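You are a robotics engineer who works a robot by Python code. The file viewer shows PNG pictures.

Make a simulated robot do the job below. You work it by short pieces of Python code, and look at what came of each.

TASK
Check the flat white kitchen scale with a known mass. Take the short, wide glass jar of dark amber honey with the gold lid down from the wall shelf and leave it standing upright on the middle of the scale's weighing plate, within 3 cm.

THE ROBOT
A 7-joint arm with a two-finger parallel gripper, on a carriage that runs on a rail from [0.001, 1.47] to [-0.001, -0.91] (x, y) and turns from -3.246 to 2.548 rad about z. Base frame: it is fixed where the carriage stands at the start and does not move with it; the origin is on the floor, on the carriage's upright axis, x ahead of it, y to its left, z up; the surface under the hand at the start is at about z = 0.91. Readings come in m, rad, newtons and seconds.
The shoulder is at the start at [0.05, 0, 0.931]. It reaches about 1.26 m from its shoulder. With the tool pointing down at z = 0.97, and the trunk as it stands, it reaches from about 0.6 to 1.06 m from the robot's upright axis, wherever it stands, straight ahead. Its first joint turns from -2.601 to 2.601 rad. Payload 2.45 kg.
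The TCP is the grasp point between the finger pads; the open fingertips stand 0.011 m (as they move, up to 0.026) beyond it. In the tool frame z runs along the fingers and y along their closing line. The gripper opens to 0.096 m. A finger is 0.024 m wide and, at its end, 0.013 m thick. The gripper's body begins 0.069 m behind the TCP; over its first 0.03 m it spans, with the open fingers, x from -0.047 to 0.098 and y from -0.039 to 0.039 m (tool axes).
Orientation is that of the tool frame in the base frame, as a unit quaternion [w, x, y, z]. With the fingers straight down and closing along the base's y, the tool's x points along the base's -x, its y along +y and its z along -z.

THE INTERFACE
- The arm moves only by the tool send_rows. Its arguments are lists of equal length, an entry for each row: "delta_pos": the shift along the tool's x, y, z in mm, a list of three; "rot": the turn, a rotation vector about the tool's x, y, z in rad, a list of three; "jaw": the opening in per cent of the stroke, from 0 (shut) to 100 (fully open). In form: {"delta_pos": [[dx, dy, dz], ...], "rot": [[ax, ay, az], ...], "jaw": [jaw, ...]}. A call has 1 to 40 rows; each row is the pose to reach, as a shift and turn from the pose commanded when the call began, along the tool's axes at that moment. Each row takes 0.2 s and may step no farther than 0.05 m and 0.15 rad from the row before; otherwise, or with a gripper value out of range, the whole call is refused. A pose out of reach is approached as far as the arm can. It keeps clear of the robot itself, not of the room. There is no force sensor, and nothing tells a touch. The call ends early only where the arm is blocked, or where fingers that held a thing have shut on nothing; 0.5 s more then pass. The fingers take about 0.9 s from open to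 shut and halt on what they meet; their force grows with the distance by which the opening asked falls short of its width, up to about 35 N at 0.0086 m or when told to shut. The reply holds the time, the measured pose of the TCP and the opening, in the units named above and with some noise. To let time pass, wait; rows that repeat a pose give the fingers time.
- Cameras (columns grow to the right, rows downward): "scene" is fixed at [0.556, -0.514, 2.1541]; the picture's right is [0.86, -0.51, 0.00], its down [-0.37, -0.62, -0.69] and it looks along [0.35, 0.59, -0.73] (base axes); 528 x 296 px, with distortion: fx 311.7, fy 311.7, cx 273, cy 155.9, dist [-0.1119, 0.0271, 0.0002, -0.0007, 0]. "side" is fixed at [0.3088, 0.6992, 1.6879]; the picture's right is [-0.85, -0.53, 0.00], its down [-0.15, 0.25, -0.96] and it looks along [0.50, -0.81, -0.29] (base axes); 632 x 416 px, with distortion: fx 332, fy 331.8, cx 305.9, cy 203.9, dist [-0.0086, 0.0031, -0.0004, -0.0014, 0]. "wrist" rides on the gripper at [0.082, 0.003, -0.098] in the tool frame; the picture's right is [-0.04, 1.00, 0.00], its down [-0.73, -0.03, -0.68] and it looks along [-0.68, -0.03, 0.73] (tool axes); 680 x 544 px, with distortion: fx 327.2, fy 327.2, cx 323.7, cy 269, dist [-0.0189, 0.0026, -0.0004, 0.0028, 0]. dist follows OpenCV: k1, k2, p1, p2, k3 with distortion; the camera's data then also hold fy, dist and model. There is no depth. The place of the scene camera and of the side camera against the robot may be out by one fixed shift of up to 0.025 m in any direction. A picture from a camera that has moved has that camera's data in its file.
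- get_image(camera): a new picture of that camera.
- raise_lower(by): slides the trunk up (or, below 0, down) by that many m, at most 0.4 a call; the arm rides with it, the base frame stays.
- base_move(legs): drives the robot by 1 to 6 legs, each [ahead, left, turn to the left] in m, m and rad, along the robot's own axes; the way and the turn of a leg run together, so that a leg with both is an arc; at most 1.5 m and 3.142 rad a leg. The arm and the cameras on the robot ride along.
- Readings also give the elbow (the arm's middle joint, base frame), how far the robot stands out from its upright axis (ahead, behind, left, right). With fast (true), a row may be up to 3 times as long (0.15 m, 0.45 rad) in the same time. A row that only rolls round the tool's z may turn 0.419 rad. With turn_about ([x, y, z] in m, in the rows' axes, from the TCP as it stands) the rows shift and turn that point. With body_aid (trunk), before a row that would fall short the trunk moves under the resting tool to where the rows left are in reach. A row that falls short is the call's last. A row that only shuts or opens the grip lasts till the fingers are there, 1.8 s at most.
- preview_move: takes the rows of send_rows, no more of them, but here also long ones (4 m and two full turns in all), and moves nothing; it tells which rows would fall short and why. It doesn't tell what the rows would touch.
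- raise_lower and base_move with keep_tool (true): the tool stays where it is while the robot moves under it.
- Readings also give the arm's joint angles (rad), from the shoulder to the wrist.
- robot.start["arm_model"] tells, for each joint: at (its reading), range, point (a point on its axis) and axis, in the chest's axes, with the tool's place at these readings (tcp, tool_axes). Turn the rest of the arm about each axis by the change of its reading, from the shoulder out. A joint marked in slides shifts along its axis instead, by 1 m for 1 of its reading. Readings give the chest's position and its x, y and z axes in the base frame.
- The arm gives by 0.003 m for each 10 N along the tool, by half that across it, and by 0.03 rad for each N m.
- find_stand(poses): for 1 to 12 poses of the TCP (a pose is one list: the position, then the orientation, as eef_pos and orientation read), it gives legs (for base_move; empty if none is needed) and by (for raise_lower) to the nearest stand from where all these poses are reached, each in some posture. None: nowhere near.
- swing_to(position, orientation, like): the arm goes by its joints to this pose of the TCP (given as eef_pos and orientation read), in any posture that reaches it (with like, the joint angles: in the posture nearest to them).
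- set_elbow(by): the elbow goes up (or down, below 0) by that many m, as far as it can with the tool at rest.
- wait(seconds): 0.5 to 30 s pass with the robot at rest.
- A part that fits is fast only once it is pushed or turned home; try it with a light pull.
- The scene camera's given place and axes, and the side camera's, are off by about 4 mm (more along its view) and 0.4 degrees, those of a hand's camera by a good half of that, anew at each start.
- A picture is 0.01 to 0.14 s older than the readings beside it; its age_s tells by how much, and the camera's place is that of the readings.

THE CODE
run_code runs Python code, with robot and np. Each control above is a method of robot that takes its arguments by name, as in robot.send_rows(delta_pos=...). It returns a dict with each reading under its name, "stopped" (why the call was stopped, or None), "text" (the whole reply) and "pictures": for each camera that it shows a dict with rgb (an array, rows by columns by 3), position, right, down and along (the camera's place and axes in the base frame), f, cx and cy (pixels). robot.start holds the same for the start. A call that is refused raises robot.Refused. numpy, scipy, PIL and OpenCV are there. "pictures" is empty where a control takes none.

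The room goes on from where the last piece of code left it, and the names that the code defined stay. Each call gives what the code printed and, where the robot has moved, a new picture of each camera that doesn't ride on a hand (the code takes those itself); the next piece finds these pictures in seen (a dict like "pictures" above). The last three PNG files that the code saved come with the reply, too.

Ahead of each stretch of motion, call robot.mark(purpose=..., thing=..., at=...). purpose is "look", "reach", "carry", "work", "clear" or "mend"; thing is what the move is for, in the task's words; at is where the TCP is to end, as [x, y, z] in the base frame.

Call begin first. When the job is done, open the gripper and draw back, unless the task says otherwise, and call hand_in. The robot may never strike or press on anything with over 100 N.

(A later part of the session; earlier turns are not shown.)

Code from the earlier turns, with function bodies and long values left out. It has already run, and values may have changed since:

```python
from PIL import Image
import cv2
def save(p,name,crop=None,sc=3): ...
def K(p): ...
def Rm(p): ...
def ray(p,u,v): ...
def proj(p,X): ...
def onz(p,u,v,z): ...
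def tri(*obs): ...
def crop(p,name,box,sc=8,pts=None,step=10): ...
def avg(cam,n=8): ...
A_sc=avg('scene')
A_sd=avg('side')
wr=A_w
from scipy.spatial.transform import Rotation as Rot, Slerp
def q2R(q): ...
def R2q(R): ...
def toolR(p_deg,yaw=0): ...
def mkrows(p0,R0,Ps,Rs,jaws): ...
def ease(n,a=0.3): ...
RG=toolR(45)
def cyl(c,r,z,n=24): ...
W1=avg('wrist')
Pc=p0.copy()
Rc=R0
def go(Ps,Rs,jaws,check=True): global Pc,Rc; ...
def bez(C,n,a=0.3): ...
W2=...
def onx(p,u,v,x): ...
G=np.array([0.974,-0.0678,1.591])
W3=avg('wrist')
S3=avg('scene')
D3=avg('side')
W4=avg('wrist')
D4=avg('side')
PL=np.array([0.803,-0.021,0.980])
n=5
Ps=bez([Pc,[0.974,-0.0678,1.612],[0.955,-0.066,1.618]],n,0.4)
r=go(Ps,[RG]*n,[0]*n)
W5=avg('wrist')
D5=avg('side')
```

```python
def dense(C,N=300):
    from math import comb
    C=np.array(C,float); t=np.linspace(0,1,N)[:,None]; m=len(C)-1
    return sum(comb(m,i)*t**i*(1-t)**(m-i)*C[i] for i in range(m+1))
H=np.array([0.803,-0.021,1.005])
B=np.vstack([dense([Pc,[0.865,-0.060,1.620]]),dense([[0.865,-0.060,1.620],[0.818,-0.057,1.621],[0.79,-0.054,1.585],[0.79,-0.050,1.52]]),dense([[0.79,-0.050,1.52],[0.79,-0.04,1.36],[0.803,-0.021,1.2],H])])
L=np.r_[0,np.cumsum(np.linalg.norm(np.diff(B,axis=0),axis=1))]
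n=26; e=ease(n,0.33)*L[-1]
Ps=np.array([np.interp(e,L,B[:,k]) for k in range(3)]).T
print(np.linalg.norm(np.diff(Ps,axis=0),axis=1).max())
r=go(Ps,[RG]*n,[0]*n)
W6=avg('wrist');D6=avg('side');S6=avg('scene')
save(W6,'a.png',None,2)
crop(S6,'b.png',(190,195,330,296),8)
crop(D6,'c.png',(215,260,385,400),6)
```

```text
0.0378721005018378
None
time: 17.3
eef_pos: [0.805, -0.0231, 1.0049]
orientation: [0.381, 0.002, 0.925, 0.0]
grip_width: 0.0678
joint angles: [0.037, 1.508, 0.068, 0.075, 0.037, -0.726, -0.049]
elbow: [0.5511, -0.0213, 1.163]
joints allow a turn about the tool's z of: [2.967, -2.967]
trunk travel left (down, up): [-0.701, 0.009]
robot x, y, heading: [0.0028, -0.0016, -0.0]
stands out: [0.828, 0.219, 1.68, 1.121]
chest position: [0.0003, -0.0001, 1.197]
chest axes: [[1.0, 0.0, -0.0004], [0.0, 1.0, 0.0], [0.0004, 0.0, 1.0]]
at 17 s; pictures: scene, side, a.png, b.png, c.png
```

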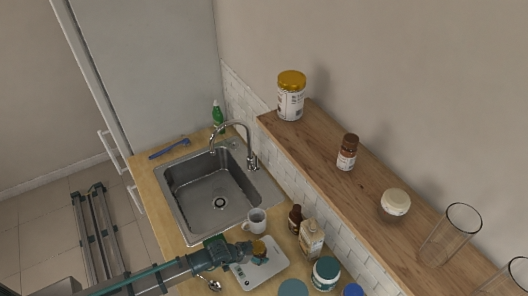

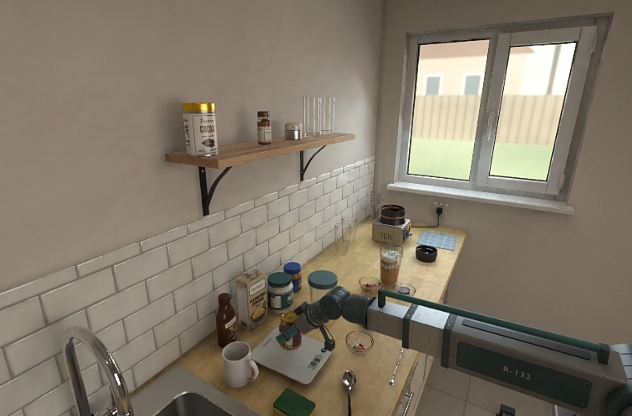

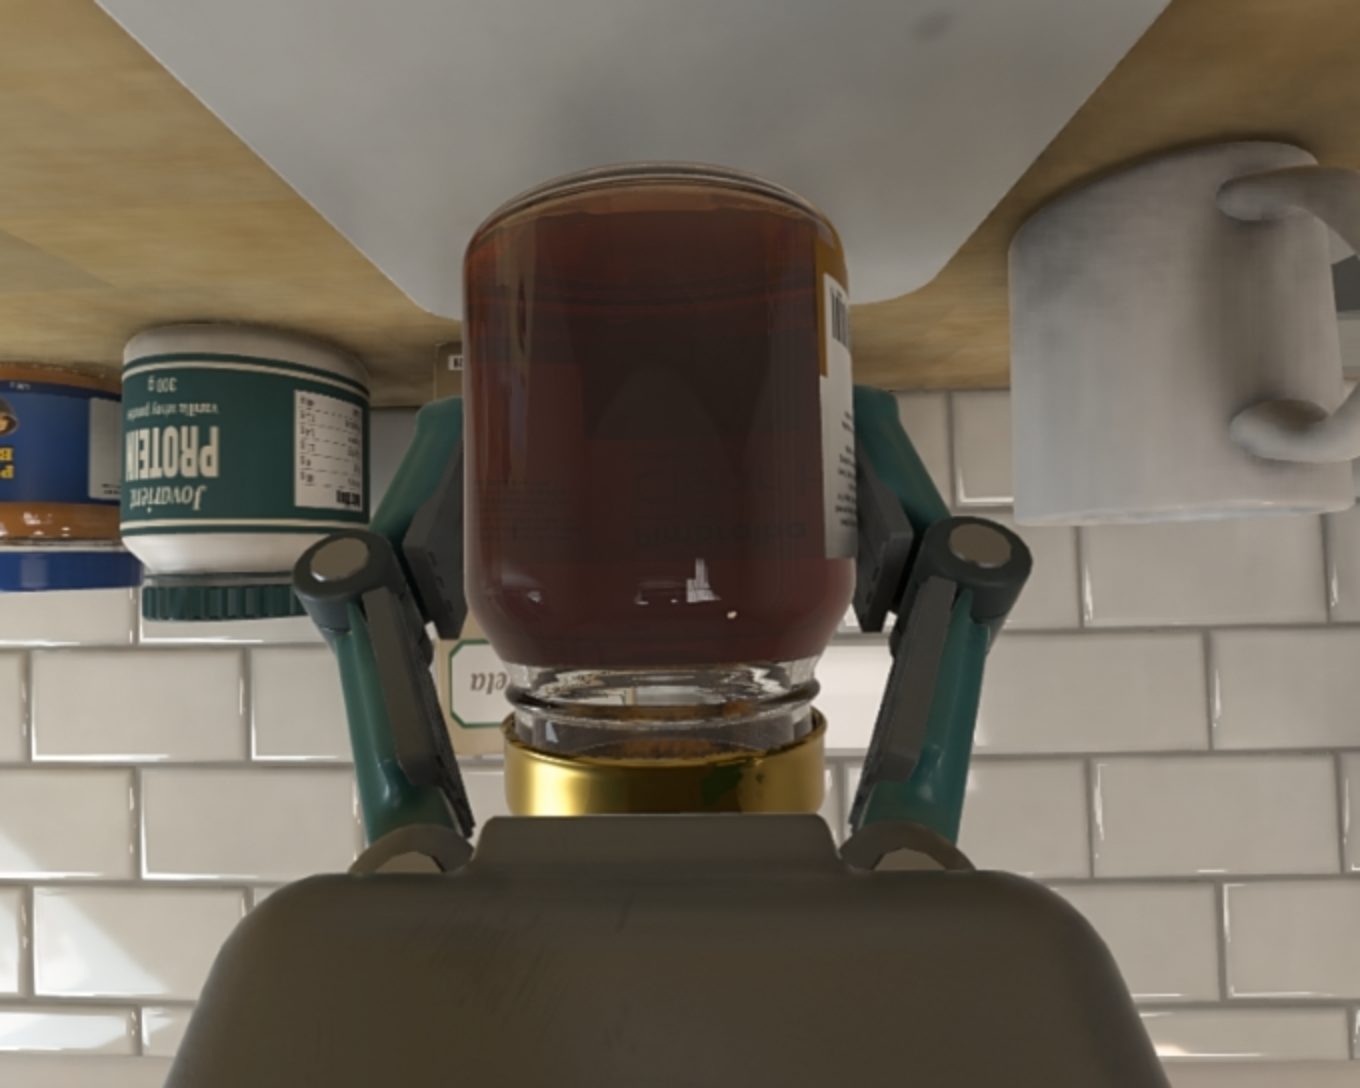

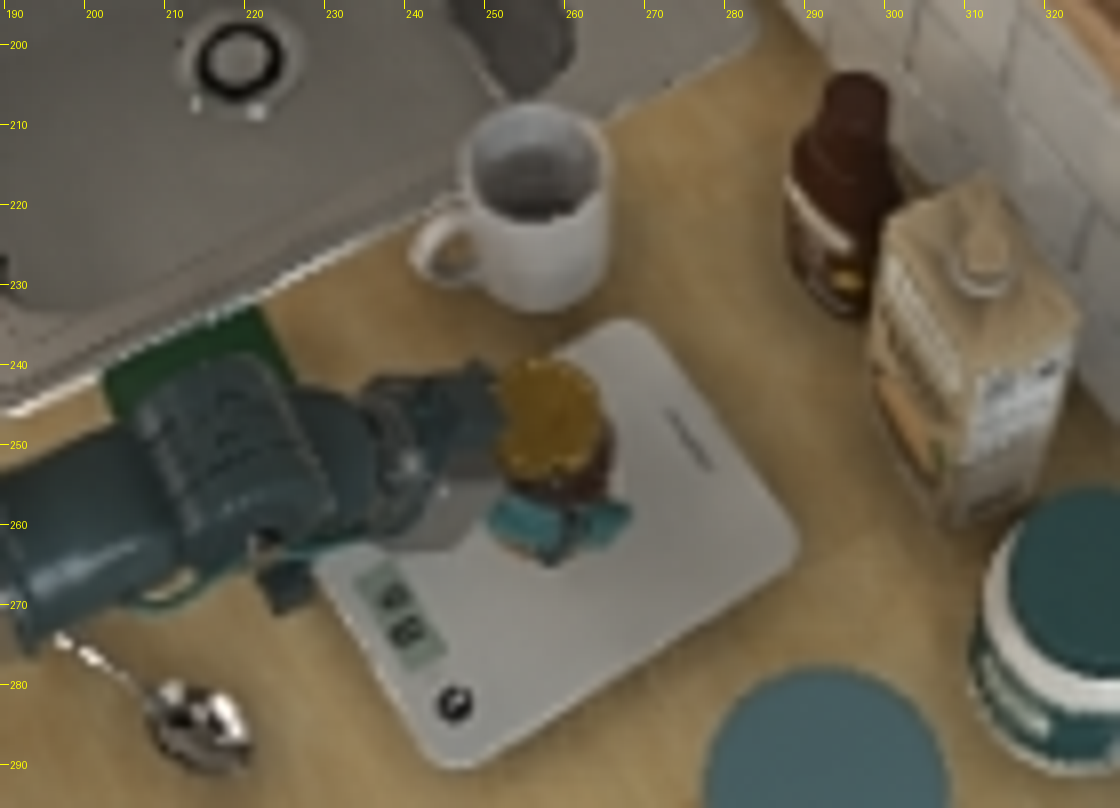

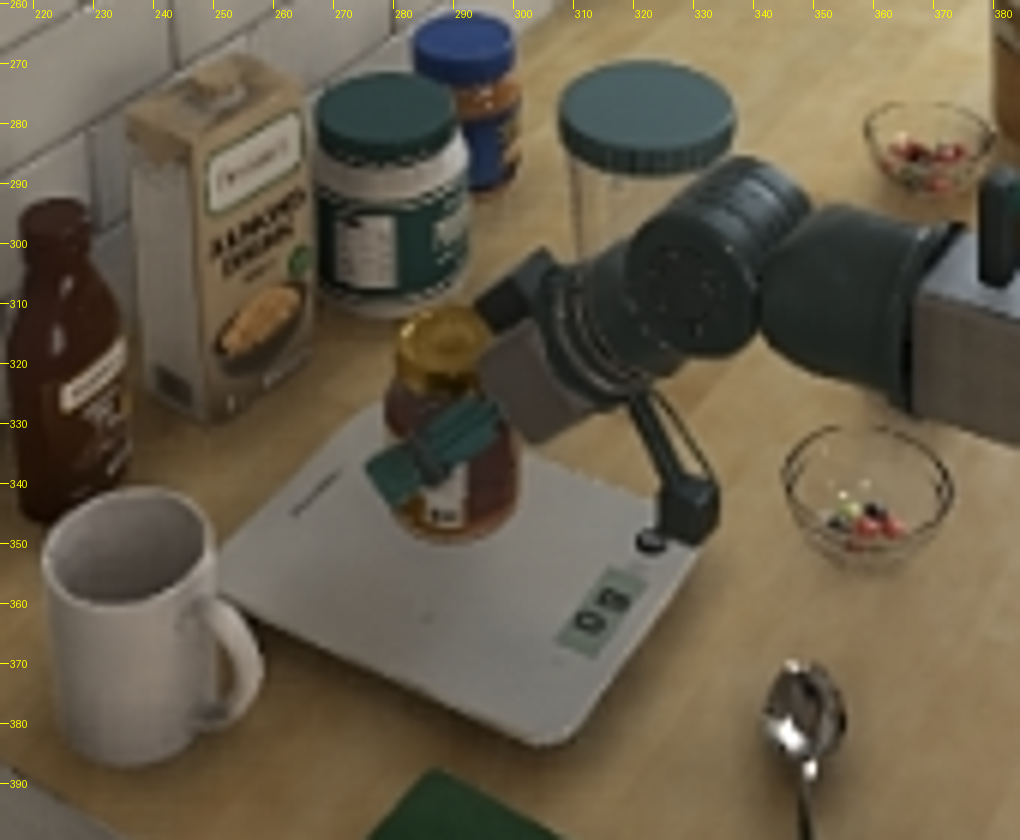

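```python
print('spot',tri((W6,465,13),(W1,435,169.8)))
for z in (0.930,0.933,0.936):
    print(z,[onz(W6,u,v,z)[:2] for u,v in [(48,0.5),(200,143),(585,0.5),(475,129),(228,159),(432,151.5)]])
    C=np.array([onz(W1,u,v,z) for u,v in [(338.5,101.7),(479,91.7),(446,236.5),(343.2,242)]]); print('   W1',C[:,:2].round(4).tolist(),C.mean(0))
print('jar base edge',onx(W6,331,80,0.802-0.032),onx(W6,331,80,0.802-0.028))
```

```text
spot (array([0.7823, 0.0275, 0.9281]), [0.0002, 0.0002])
0.93 [array([ 0.7655, -0.1006]), array([ 0.8657, -0.0961]), array([0.7774, 0.0623]), array([0.8639, 0.0648]), array([ 0.8922, -0.0878]), array([0.8948, 0.0494])]
   W1 [[0.6869, -0.1075], [0.6823, 0.0611], [0.9, 0.0672], [0.9047, -0.1017]] [ 0.7935 -0.0202  0.93  ]
0.933 [array([ 0.7625, -0.0977]), array([ 0.8591, -0.0934]), array([0.7739, 0.0595]), array([0.8574, 0.0618]), array([ 0.8847, -0.0854]), array([0.8872, 0.047 ])]
   W1 [[0.686, -0.1076], [0.6815, 0.0599], [0.8977, 0.0659], [0.9023, -0.1018]] [ 0.7919 -0.0209  0.933 ]
0.936 [array([ 0.7594, -0.0948]), array([ 0.8525, -0.0907]), array([0.7704, 0.0566]), array([0.8509, 0.0589]), array([ 0.8772, -0.083 ]), array([0.8796, 0.0446])]
   W1 [[0.6852, -0.1077], [0.6807, 0.0586], [0.8954, 0.0646], [0.9, -0.1019]] [ 0.7903 -0.0216  0.936 ]
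jar base edge [ 0.77   -0.0176  0.9567] [ 0.774  -0.0176  0.9541]
at 17 s; pictures: none, as the robot has not moved
```

```python
from scipy.optimize import least_squares
def adj(p,x,dp=np.zeros(3)):
    q=dict(p); R=Rm(p); R2=Rot.from_rotvec(x[:3]).as_matrix()@R
    q['right'],q['down'],q['along']=R2; q['position']=p['position']+R.T@x[3:6]+dp; return q
pairs=[((0,396,258.5),(1,363,121)),((0,436,383),(1,396,230.3)),((0,431,269.5),(1,382.3,129.3)),((0,436,242.5),(1,383.5,109.7)),((0,530,238.5),(1,432.3,106.3)),((2,465,13),(1,435,169.8)),((0,536,255),(1,438,118.7))]
edges={'ym':[(0,351,260),(0,353,370),(1,339.3,130),(1,342.6,225),(2,48,0.5),(2,200,143)],
       'yp':[(0,605,250),(0,580,289),(1,471.5,125),(1,455,198),(2,585,.5),(2,475,129)],
       'xp':[(0,385,392),(0,450,390),(1,360,241.2),(1,430,237.4),(2,229,159.3),(2,430,151.5)]}
def res(x):
    cams=[adj(p,x,x[11+3*i:14+3*i]) for i,p in enumerate((wr,W1,W6))]; z=x[6]; th=x[7]; o=[]
    for a,b in pairs: o+=list((onz(cams[a[0]],a[1],a[2],z)-onz(cams[b[0]],b[1],b[2],z))[:2]/0.001)
    ex=np.array([np.cos(th),np.sin(th),0]);ey=np.array([-np.sin(th),np.cos(th),0])
    for k,ax,c in (('ym',ey,x[8]),('yp',ey,x[9]),('xp',ex,x[10])):
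        for i,u,v in edges[k]: o.append((onz(cams[i],u,v,z)@ax-c)/0.001)
    return np.r_[o,x[:3]/0.005,x[3:6]/0.002,x[11:]/0.001]
f=least_squares(res,np.r_[np.zeros(6),0.93,0.027,-0.125,0.04,0.9,np.zeros(9)],x_scale=0.001)
print(f.x,f.cost, np.sqrt(np.diag(np.linalg.inv(f.jac.T@f.jac)))[:8])
c6=adj(W6,f.x,f.x[17:20]); c1=adj(W1,f.x,f.x[14:17])
print('jar base',onx(c6,331,80,c6['position'][0]+0.092),onx(c6,331,80,c6['position'][0]+0.094))
C=np.array([onz(c1,u,v,f.x[6]) for u,v in [(338.5,101.7),(479,91.7),(446,236.5),(343.2,242)]]); print(C,C.mean(0))
```

```text
[ 0.005  -0.0024  0.009   0.0001  0.0016  0.0027  0.9294  0.0338 -0.1309
  0.0381  0.9067 -0.0006 -0.0008 -0.0013  0.0007  0.0007  0.0003 -0.0001
  0.0001  0.001 ] 11.27722209969245 [0.0026 0.003  0.003  0.002  0.0016 0.0014 0.002  0.0054]
jar base [ 0.7723 -0.0178  0.9601] [ 0.7743 -0.0178  0.9588]
[[ 0.6927 -0.1078  0.9294]
 [ 0.6865  0.0606  0.9294]
 [ 0.9048  0.069   0.9294]
 [ 0.9115 -0.1001  0.9294]] [ 0.7989 -0.0196  0.9294]
at 17 s; pictures: none, as the robot has not moved
```

```python
PL=np.array([0.805,-0.019,0.977])
robot.mark(purpose='carry',thing='honey jar with the gold lid',at=PL.tolist())
fr=np.array([0.12,0.36,0.6,0.78,0.9,0.97,1.0]); n=len(fr)
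Ps=[Pc+(PL-Pc)*t for t in fr]
r=go(Ps,[RG]*n,[0]*n)
W7=avg('wrist');D7=avg('side');S7=avg('scene')
save(W7,'a.png',None,2)
crop(S7,'b.png',(205,225,305,296),10)
crop(D7,'c.png',(245,300,345,390),10)
```

```text
None
time: 18.9
eef_pos: [0.8061, -0.019, 0.9767]
orientation: [0.381, 0.002, 0.925, 0.0]
grip_width: 0.0678
joint angles: [0.031, 1.463, 0.07, 0.077, 0.033, -0.681, -0.045]
elbow: [0.551, -0.0176, 1.1407]
joints allow a turn about the tool's z of: [2.967, -2.967]
trunk travel left (down, up): [-0.701, 0.009]
robot x, y, heading: [0.0028, -0.0016, -0.0]
stands out: [0.829, 0.219, 1.68, 1.121]
chest position: [0.0003, -0.0001, 1.197]
chest axes: [[1.0, 0.0, -0.0004], [0.0, 1.0, 0.0], [0.0004, 0.0, 1.0]]
at 19 s; pictures: scene, side, a.png, b.png, c.png
```

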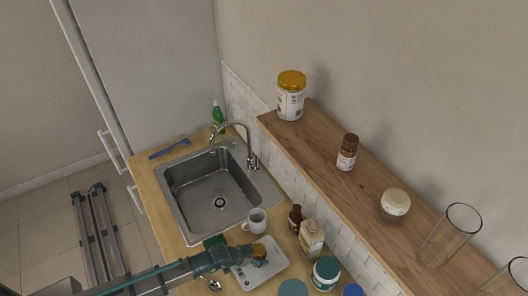

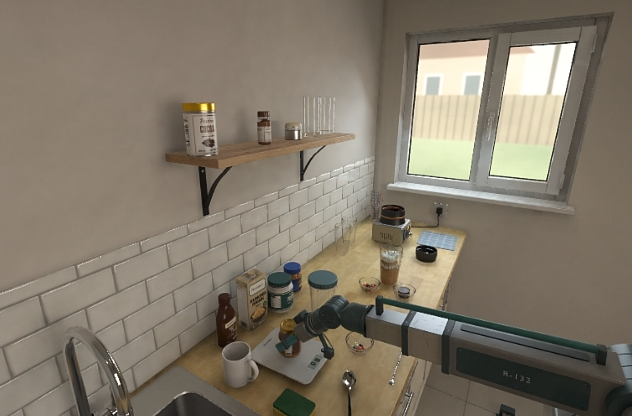

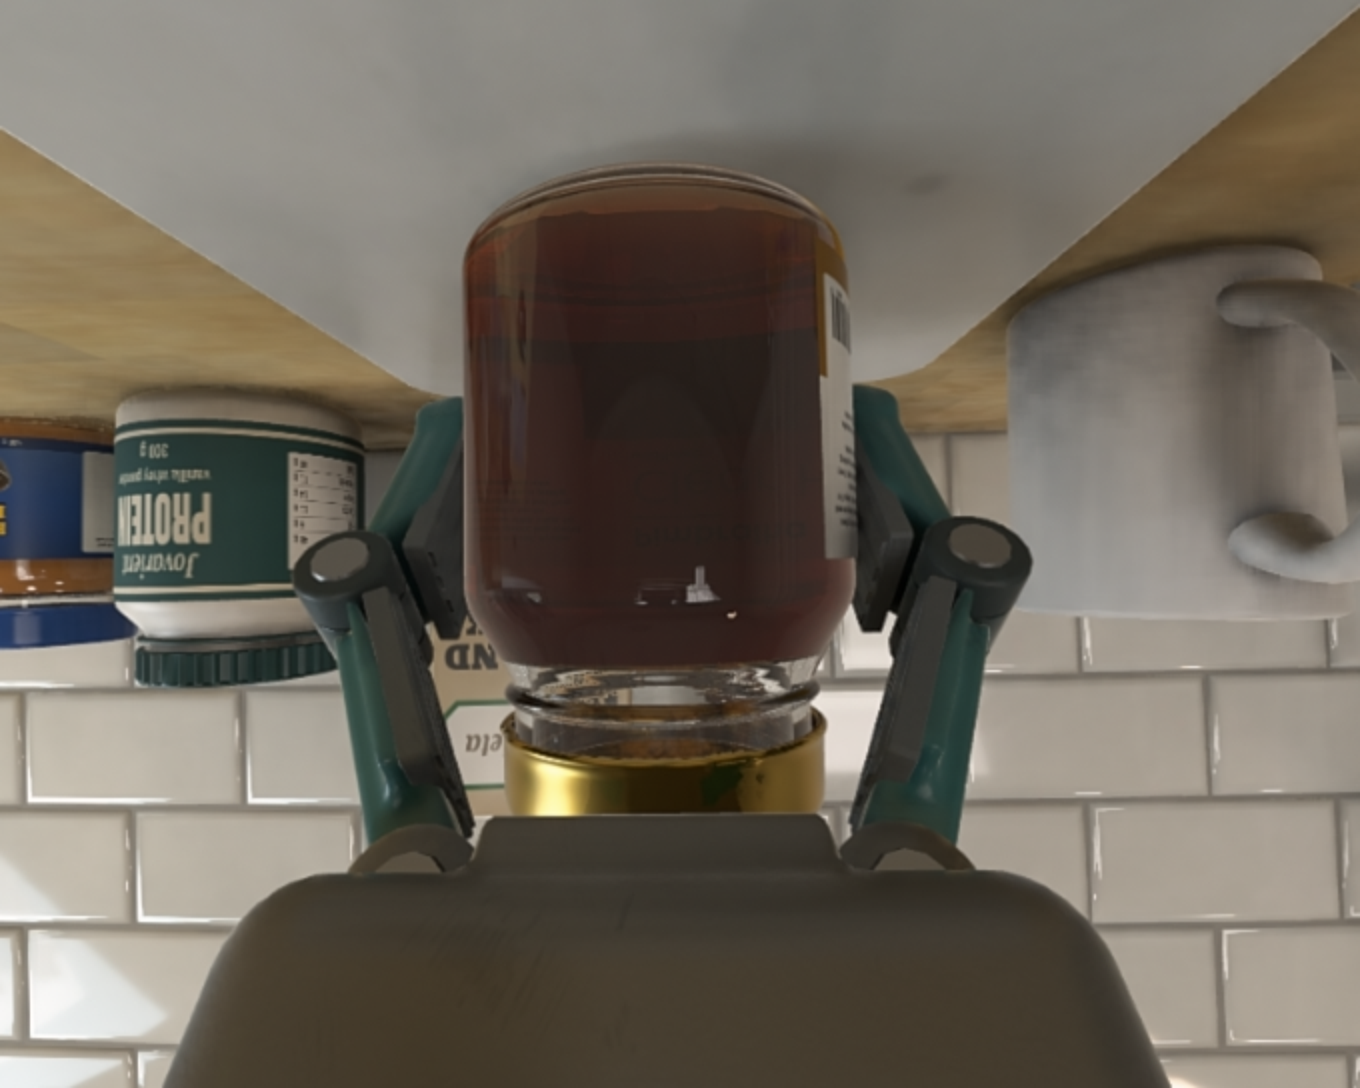

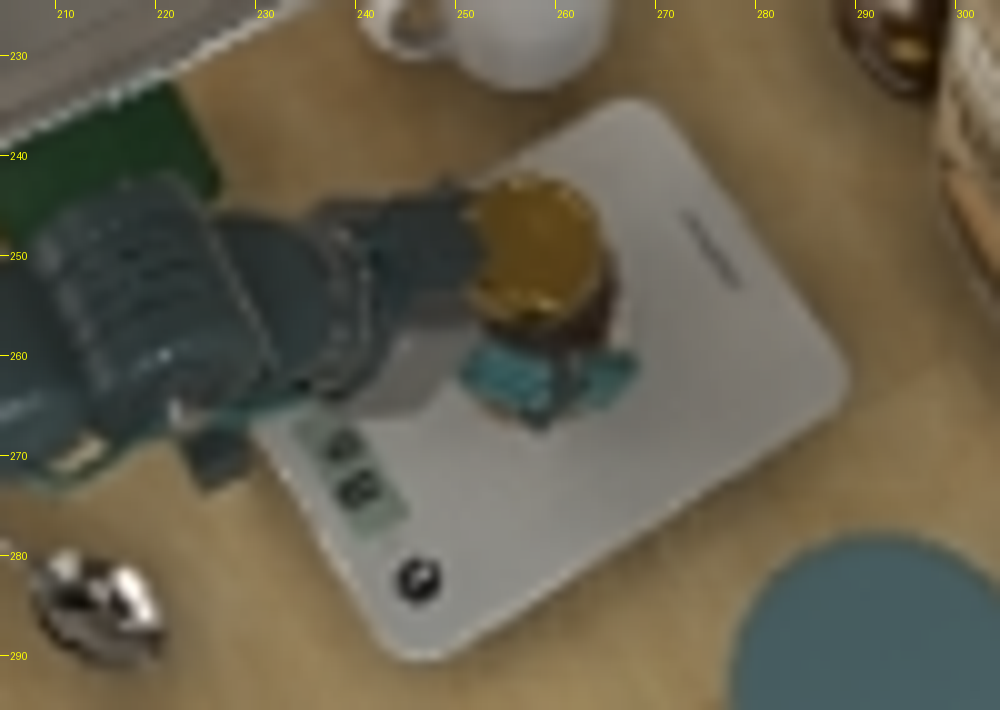

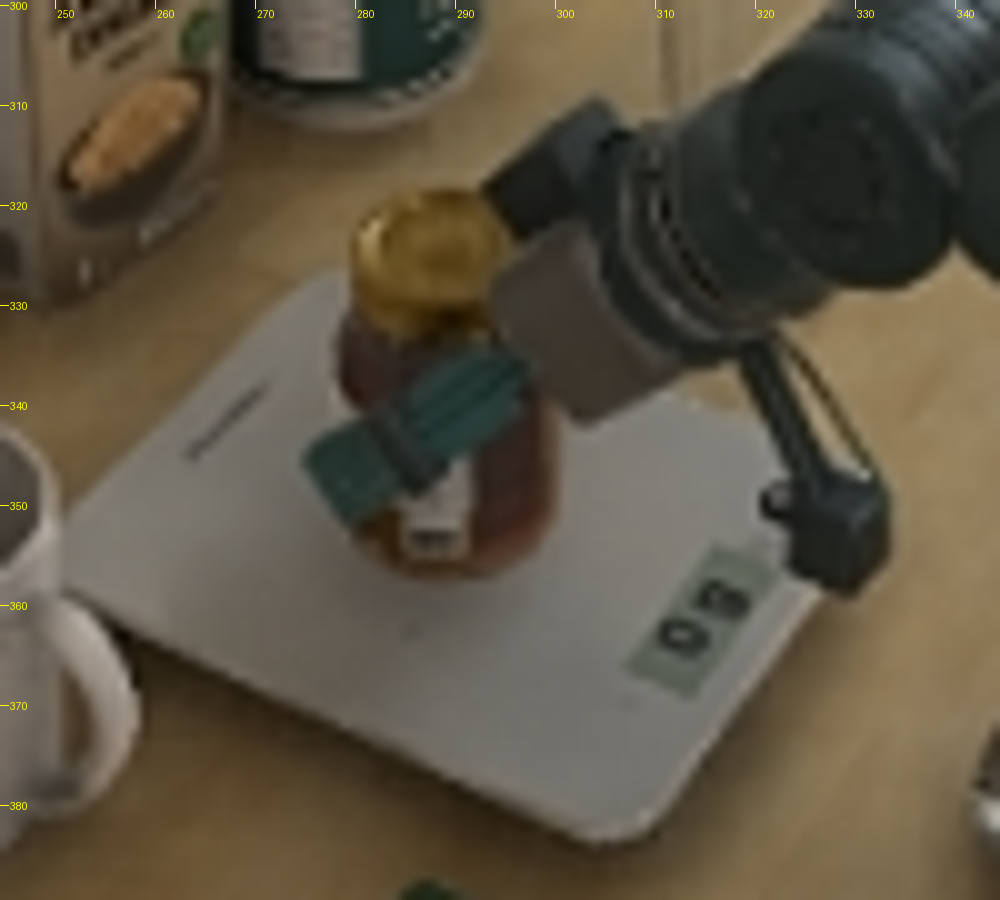

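```python
X,e=tri((W6,465,13),(W7,463,91.5)); print(X,e,W7['position'][2]-X[2])
for z in (0.924,0.926,0.928,0.93):
    print(z,[onz(W6,u,v,z)[:2] for u,v in [(48,0.5),(585,0.5)]],[onz(W7,u,v,z)[:2] for u,v in [(0,63.5),(679,3.5)]])
X,e=tri((W4,87.5,146.5),(W5,111.5,106)); print('cinnamon base',X,e,W4['position'][2]-X[2])
print(W4['position'],W7['position'],onx(W7,331,80,W7['position'][0]+0.092))
```

```text
[0.7817 0.0267 0.9286] [0.0002, 0.0002] 0.05975529465225393
0.924 [array([ 0.7717, -0.1064]), array([0.7843, 0.0679])] [array([ 0.763 , -0.1086]), array([0.7561, 0.0681])]
0.926 [array([ 0.7697, -0.1044]), array([0.782, 0.066])] [array([ 0.7604, -0.1057]), array([0.7537, 0.0655])]
0.928 [array([ 0.7676, -0.1025]), array([0.7797, 0.0642])] [array([ 0.7578, -0.1028]), array([0.7513, 0.0629])]
0.93 [array([ 0.7655, -0.1006]), array([0.7774, 0.0623])] [array([ 0.7552, -0.1   ]), array([0.7489, 0.0603])]
cinnamon base [ 0.965  -0.1583  1.55  ] [0.0003, 0.0003] 0.054578200077893824
[ 0.8469 -0.0658  1.6046] [ 0.6791 -0.0163  0.9884] [ 0.7711 -0.0155  0.9295]
at 19 s; pictures: none, as the robot has not moved
```

```python
PL=Pc+[0,0,-0.004]
robot.mark(purpose='carry',thing='honey jar with the gold lid',at=PL.tolist())
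r=go([Pc+[0,0,-0.0025],PL],[RG]*2,[0]*2)
W8=avg('wrist');D8=avg('side')
save(W8,'a.png',None,2)
crop(D8,'c.png',(245,300,345,390),10)
```

```text
None
time: 19.4
eef_pos: [0.806, -0.019, 0.9742]
orientation: [0.382, 0.002, 0.924, -0.001]
grip_width: 0.0678
joint angles: [0.033, 1.457, 0.07, 0.077, 0.033, -0.675, -0.045]
elbow: [0.5505, -0.0175, 1.1385]
joints allow a turn about the tool's z of: [2.967, -2.967]
trunk travel left (down, up): [-0.701, 0.009]
robot x, y, heading: [0.0028, -0.0016, -0.0]
stands out: [0.829, 0.219, 1.68, 1.121]
chest position: [0.0002, -0.0002, 1.1971]
chest axes: [[1.0, 0.0, -0.0002], [0.0, 1.0, 0.0001], [0.0002, -0.0001, 1.0]]
at 19 s; pictures: scene, side, a.png, c.png
```

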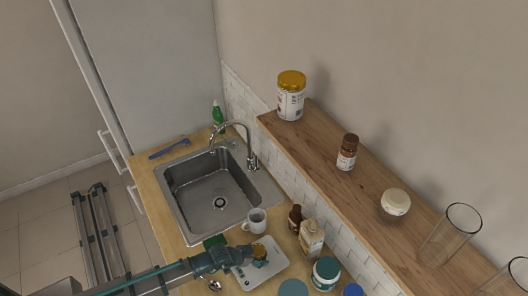

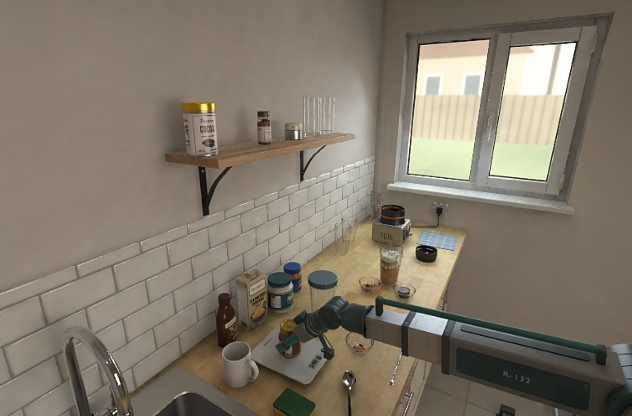

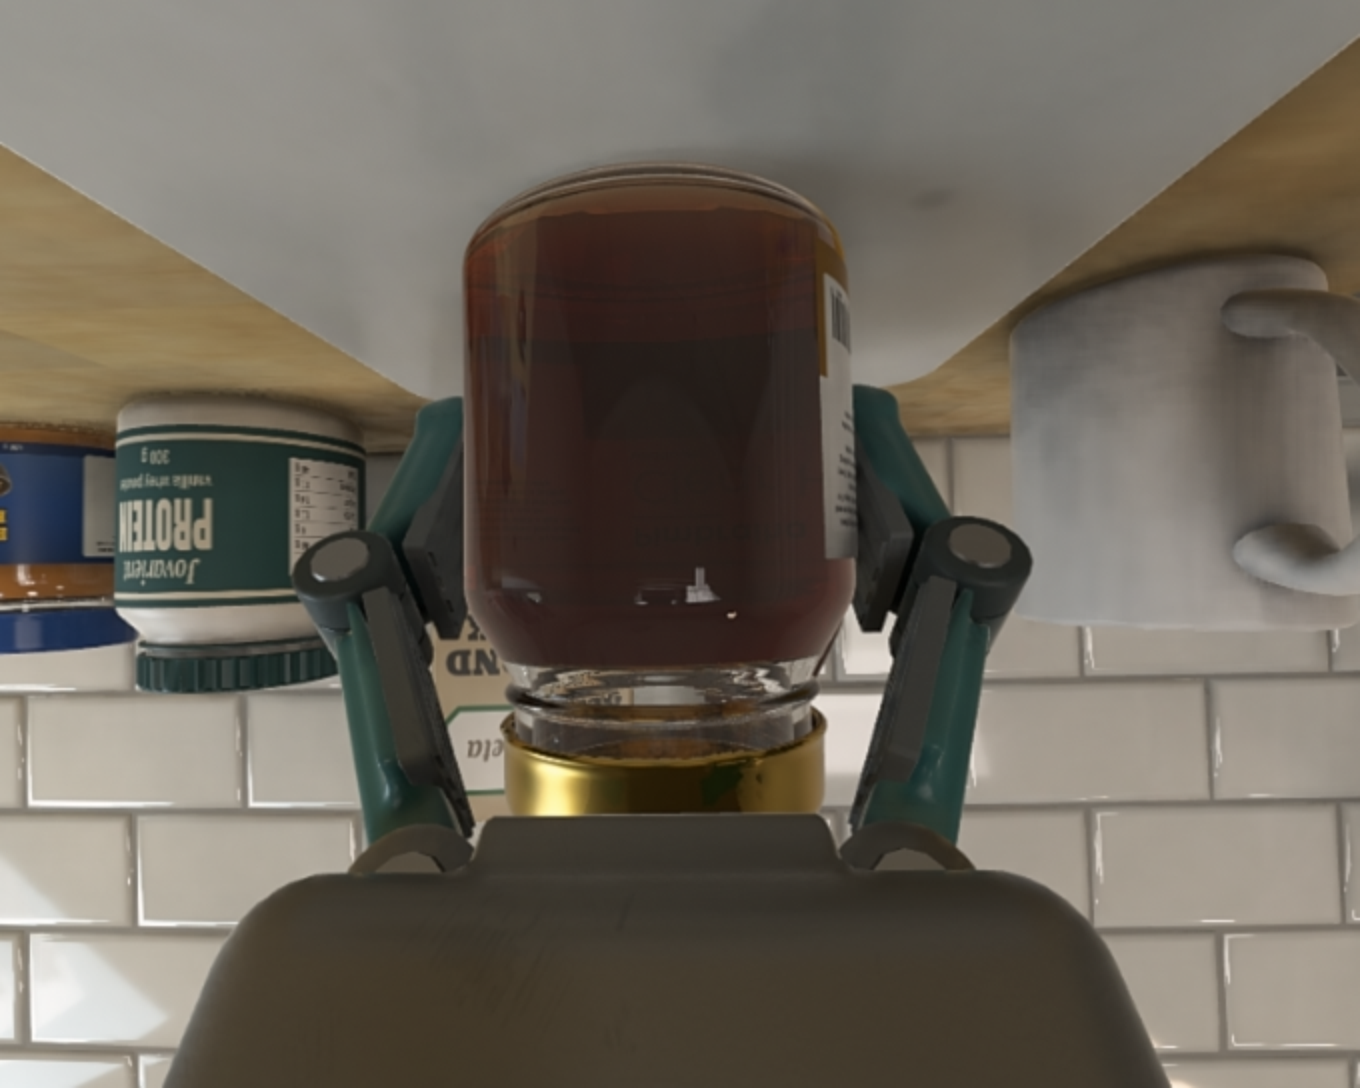

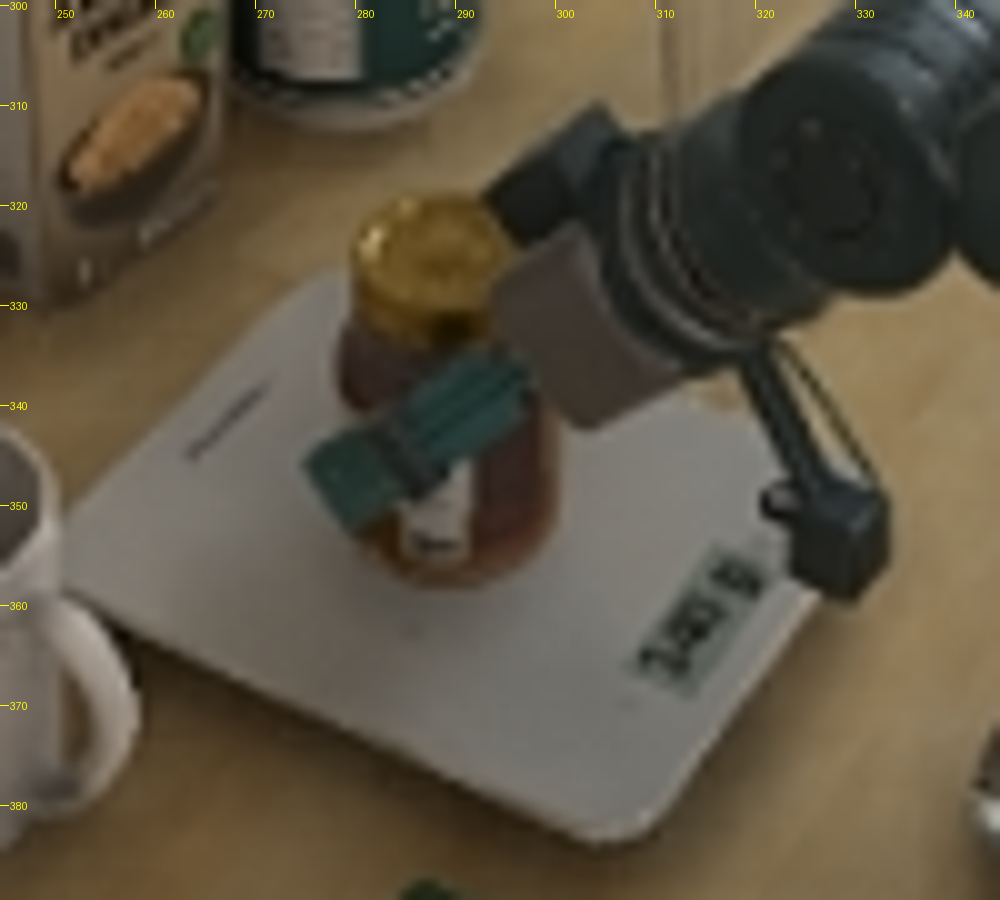

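```python
E=Pc+np.array([-0.11,0,0.14])
robot.mark(purpose='clear',thing='honey jar with the gold lid',at=E.tolist())
n=9
Ps=[Pc.copy()]+list(bez([Pc,Pc+[-0.06,0,0.06],E],n,0.4))
r=go(Ps,[RG]*(n+1),[100]*(n+1))
W9=avg('wrist');D9=avg('side',12);S9=avg('scene')
save(W9,'a.png',None,1.5)
crop(S9,'b.png',(205,225,305,296),10)
crop(D9,'c.png',(245,300,345,390),10)
```

```text
None
time: 22.2
eef_pos: [0.695, -0.0211, 1.1136]
orientation: [0.381, 0.002, 0.925, -0.001]
grip_width: 0.0955
joint angles: [0.04, 1.714, 0.016, 0.023, 0.031, -0.932, -0.044]
elbow: [0.4454, -0.0156, 1.2539]
joints allow a turn about the tool's z of: [2.967, -2.967]
trunk travel left (down, up): [-0.701, 0.009]
robot x, y, heading: [0.0028, -0.0016, -0.0]
stands out: [0.711, 0.218, 1.68, 1.121]
chest position: [-0.0001, -0.0001, 1.197]
chest axes: [[1.0, 0.0, 0.0], [0.0, 1.0, 0.0], [0.0, 0.0, 1.0]]
at 22 s; pictures: scene, side, a.png, b.png, c.png
```

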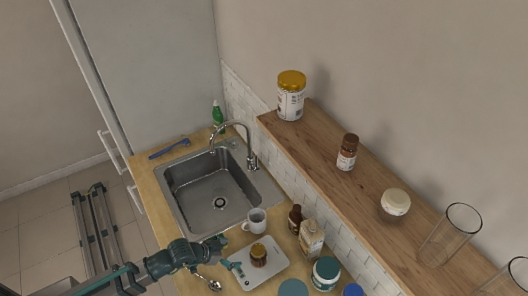

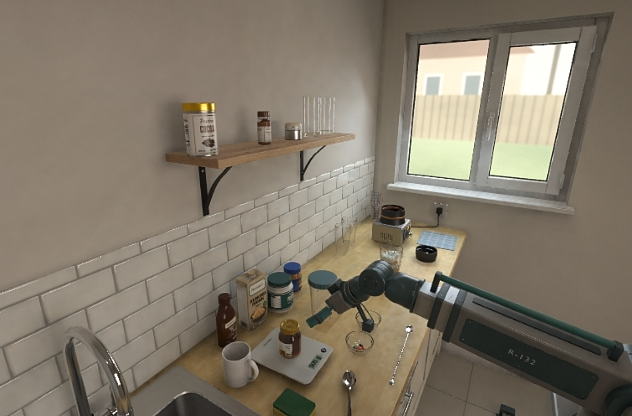

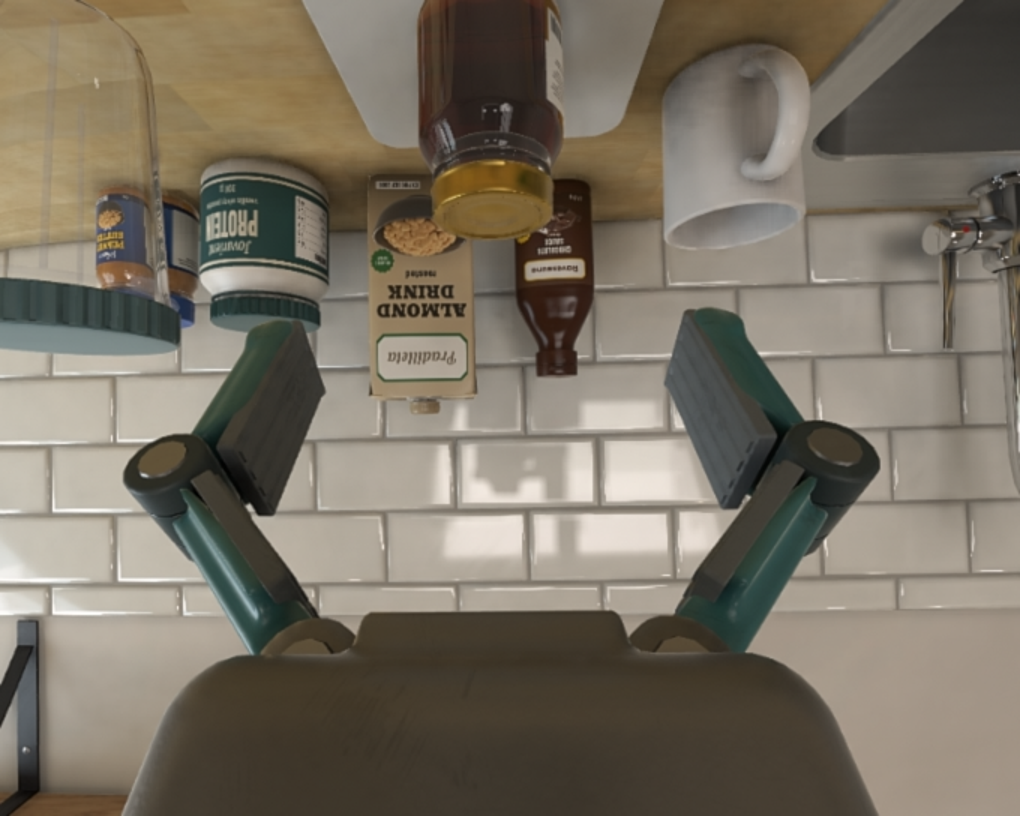

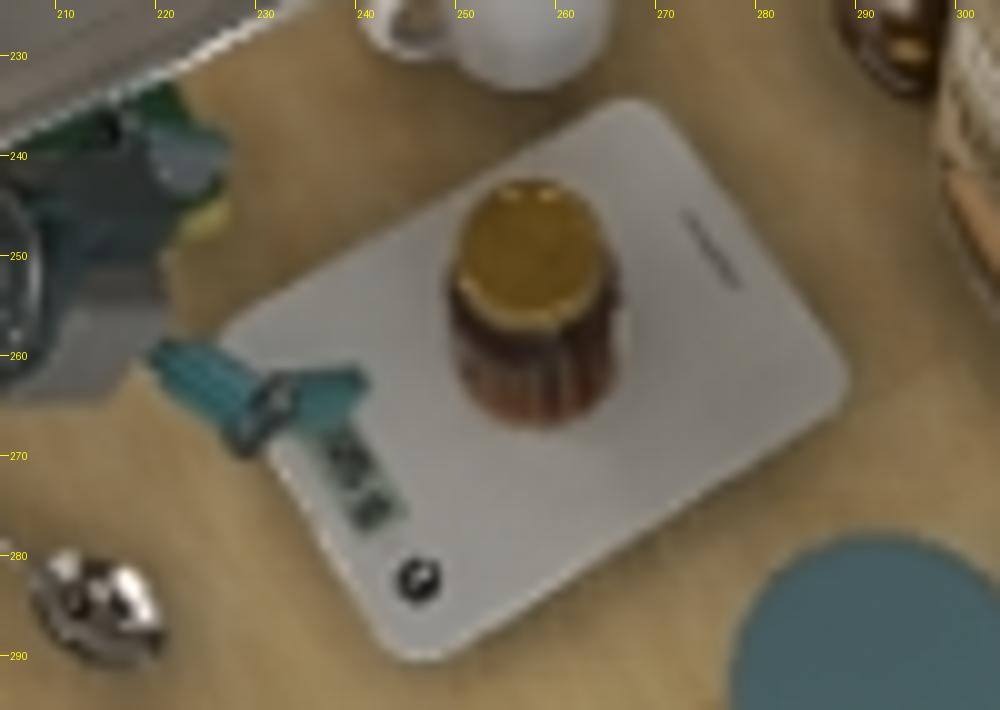

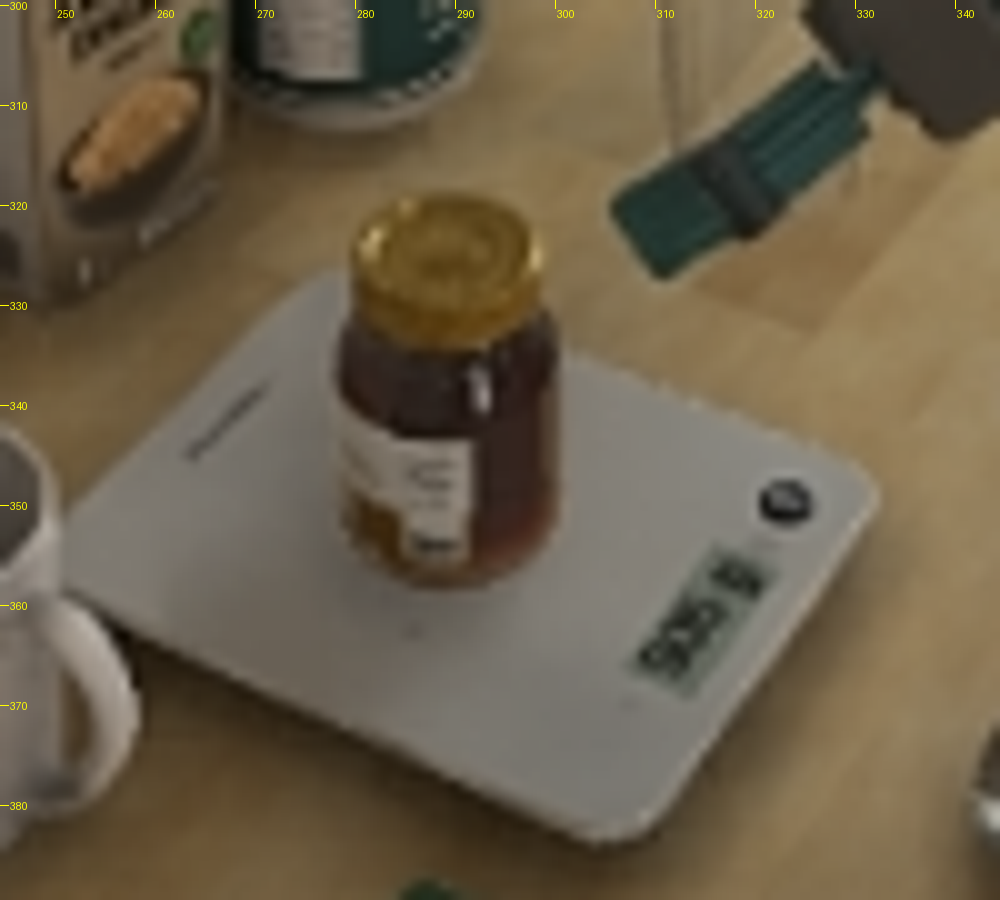

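```python
z=0.928
Cs=np.mean([onz(S9,u,v,z) for u,v in [(245,292.5),(291,263.5),(268,232.5),(224.5,258)]],0)
Cd=np.mean([onz(D9,u,v,z) for u,v in [(334.5,347.5),(277,325),(306,386),(246,357)]],0)
print('scene',onz(S9,257.5,249,z+0.098)[:2]-Cs[:2],'side',onz(D9,289,324.8,z+0.098)[:2]-Cd[:2])
src=np.float32([(306.8,366.5),(316.5,353.8),(322.5,356.5),(313,369.5)]);dst=np.float32([(50,50),(650,50),(650,290),(50,290)])
Image.fromarray(cv2.warpPerspective(D9['rgb'],cv2.getPerspectiveTransform(src,dst),(700,340),flags=cv2.INTER_LANCZOS4)).save('a.png')
for nm,a,b in (('b.png',D9,A_sd),('c.png',S9,A_sc)):
    A=a['rgb'].astype(float);Bb=b['rgb'].astype(float);A*=np.median(Bb/(A+1e-3))
    save({'rgb':np.clip(np.abs(A-Bb)*3,0,255).astype(np.uint8)},nm,None,2)
```

```text
scene [0.0057 0.0015] side [ 0.0059 -0.003 ]
at 22 s; pictures: a.png, b.png, c.png
```

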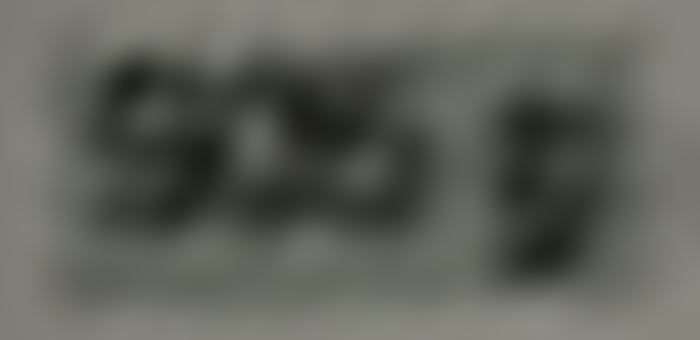

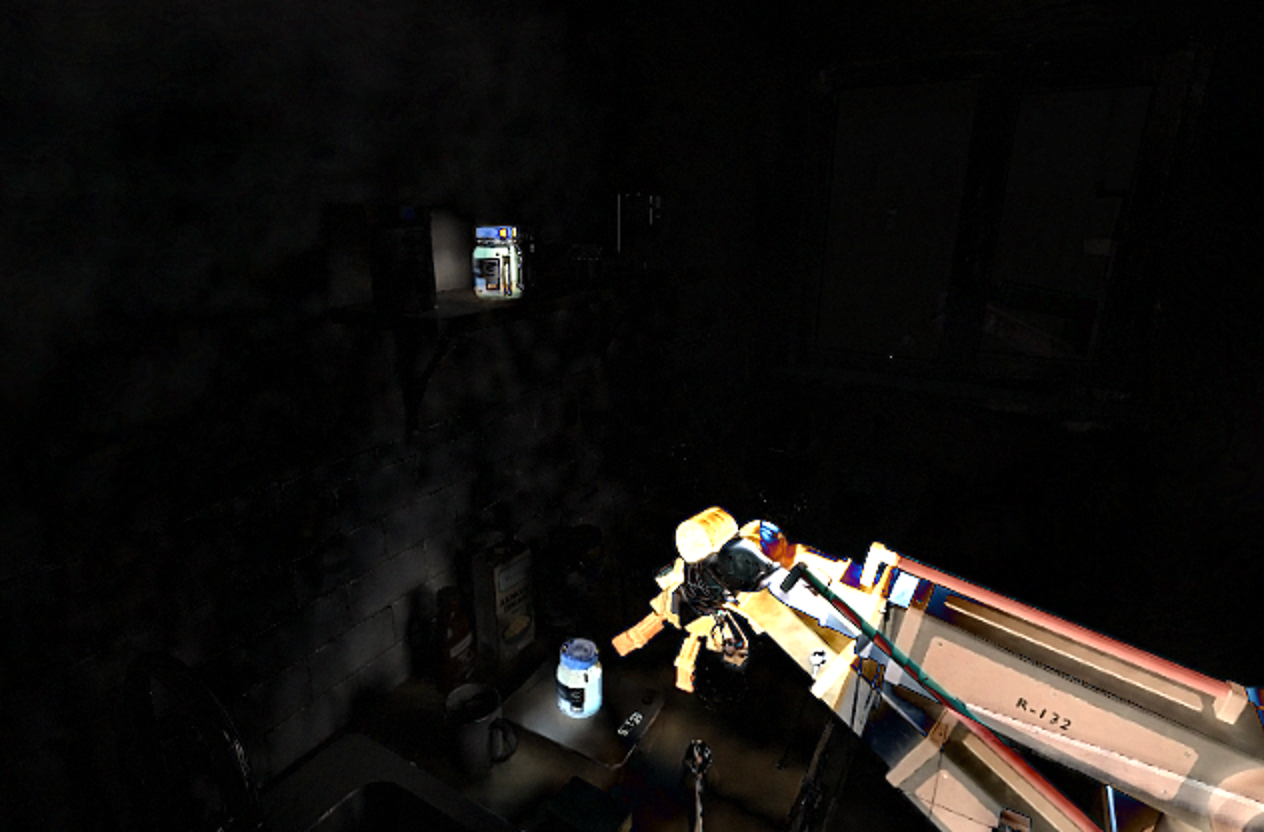

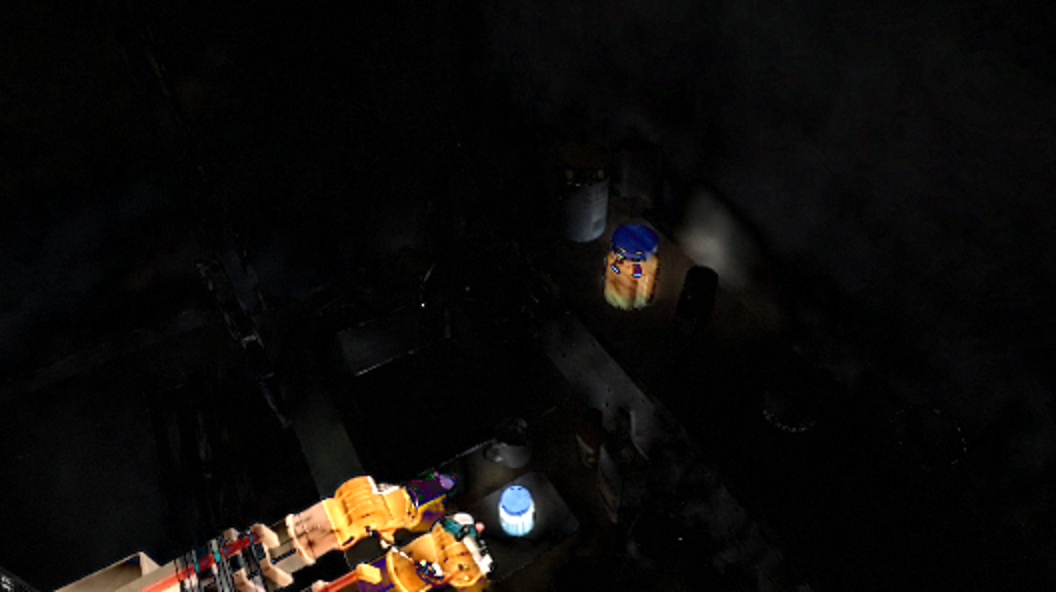

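Request:
hand_in()

```text
Handed in.
```

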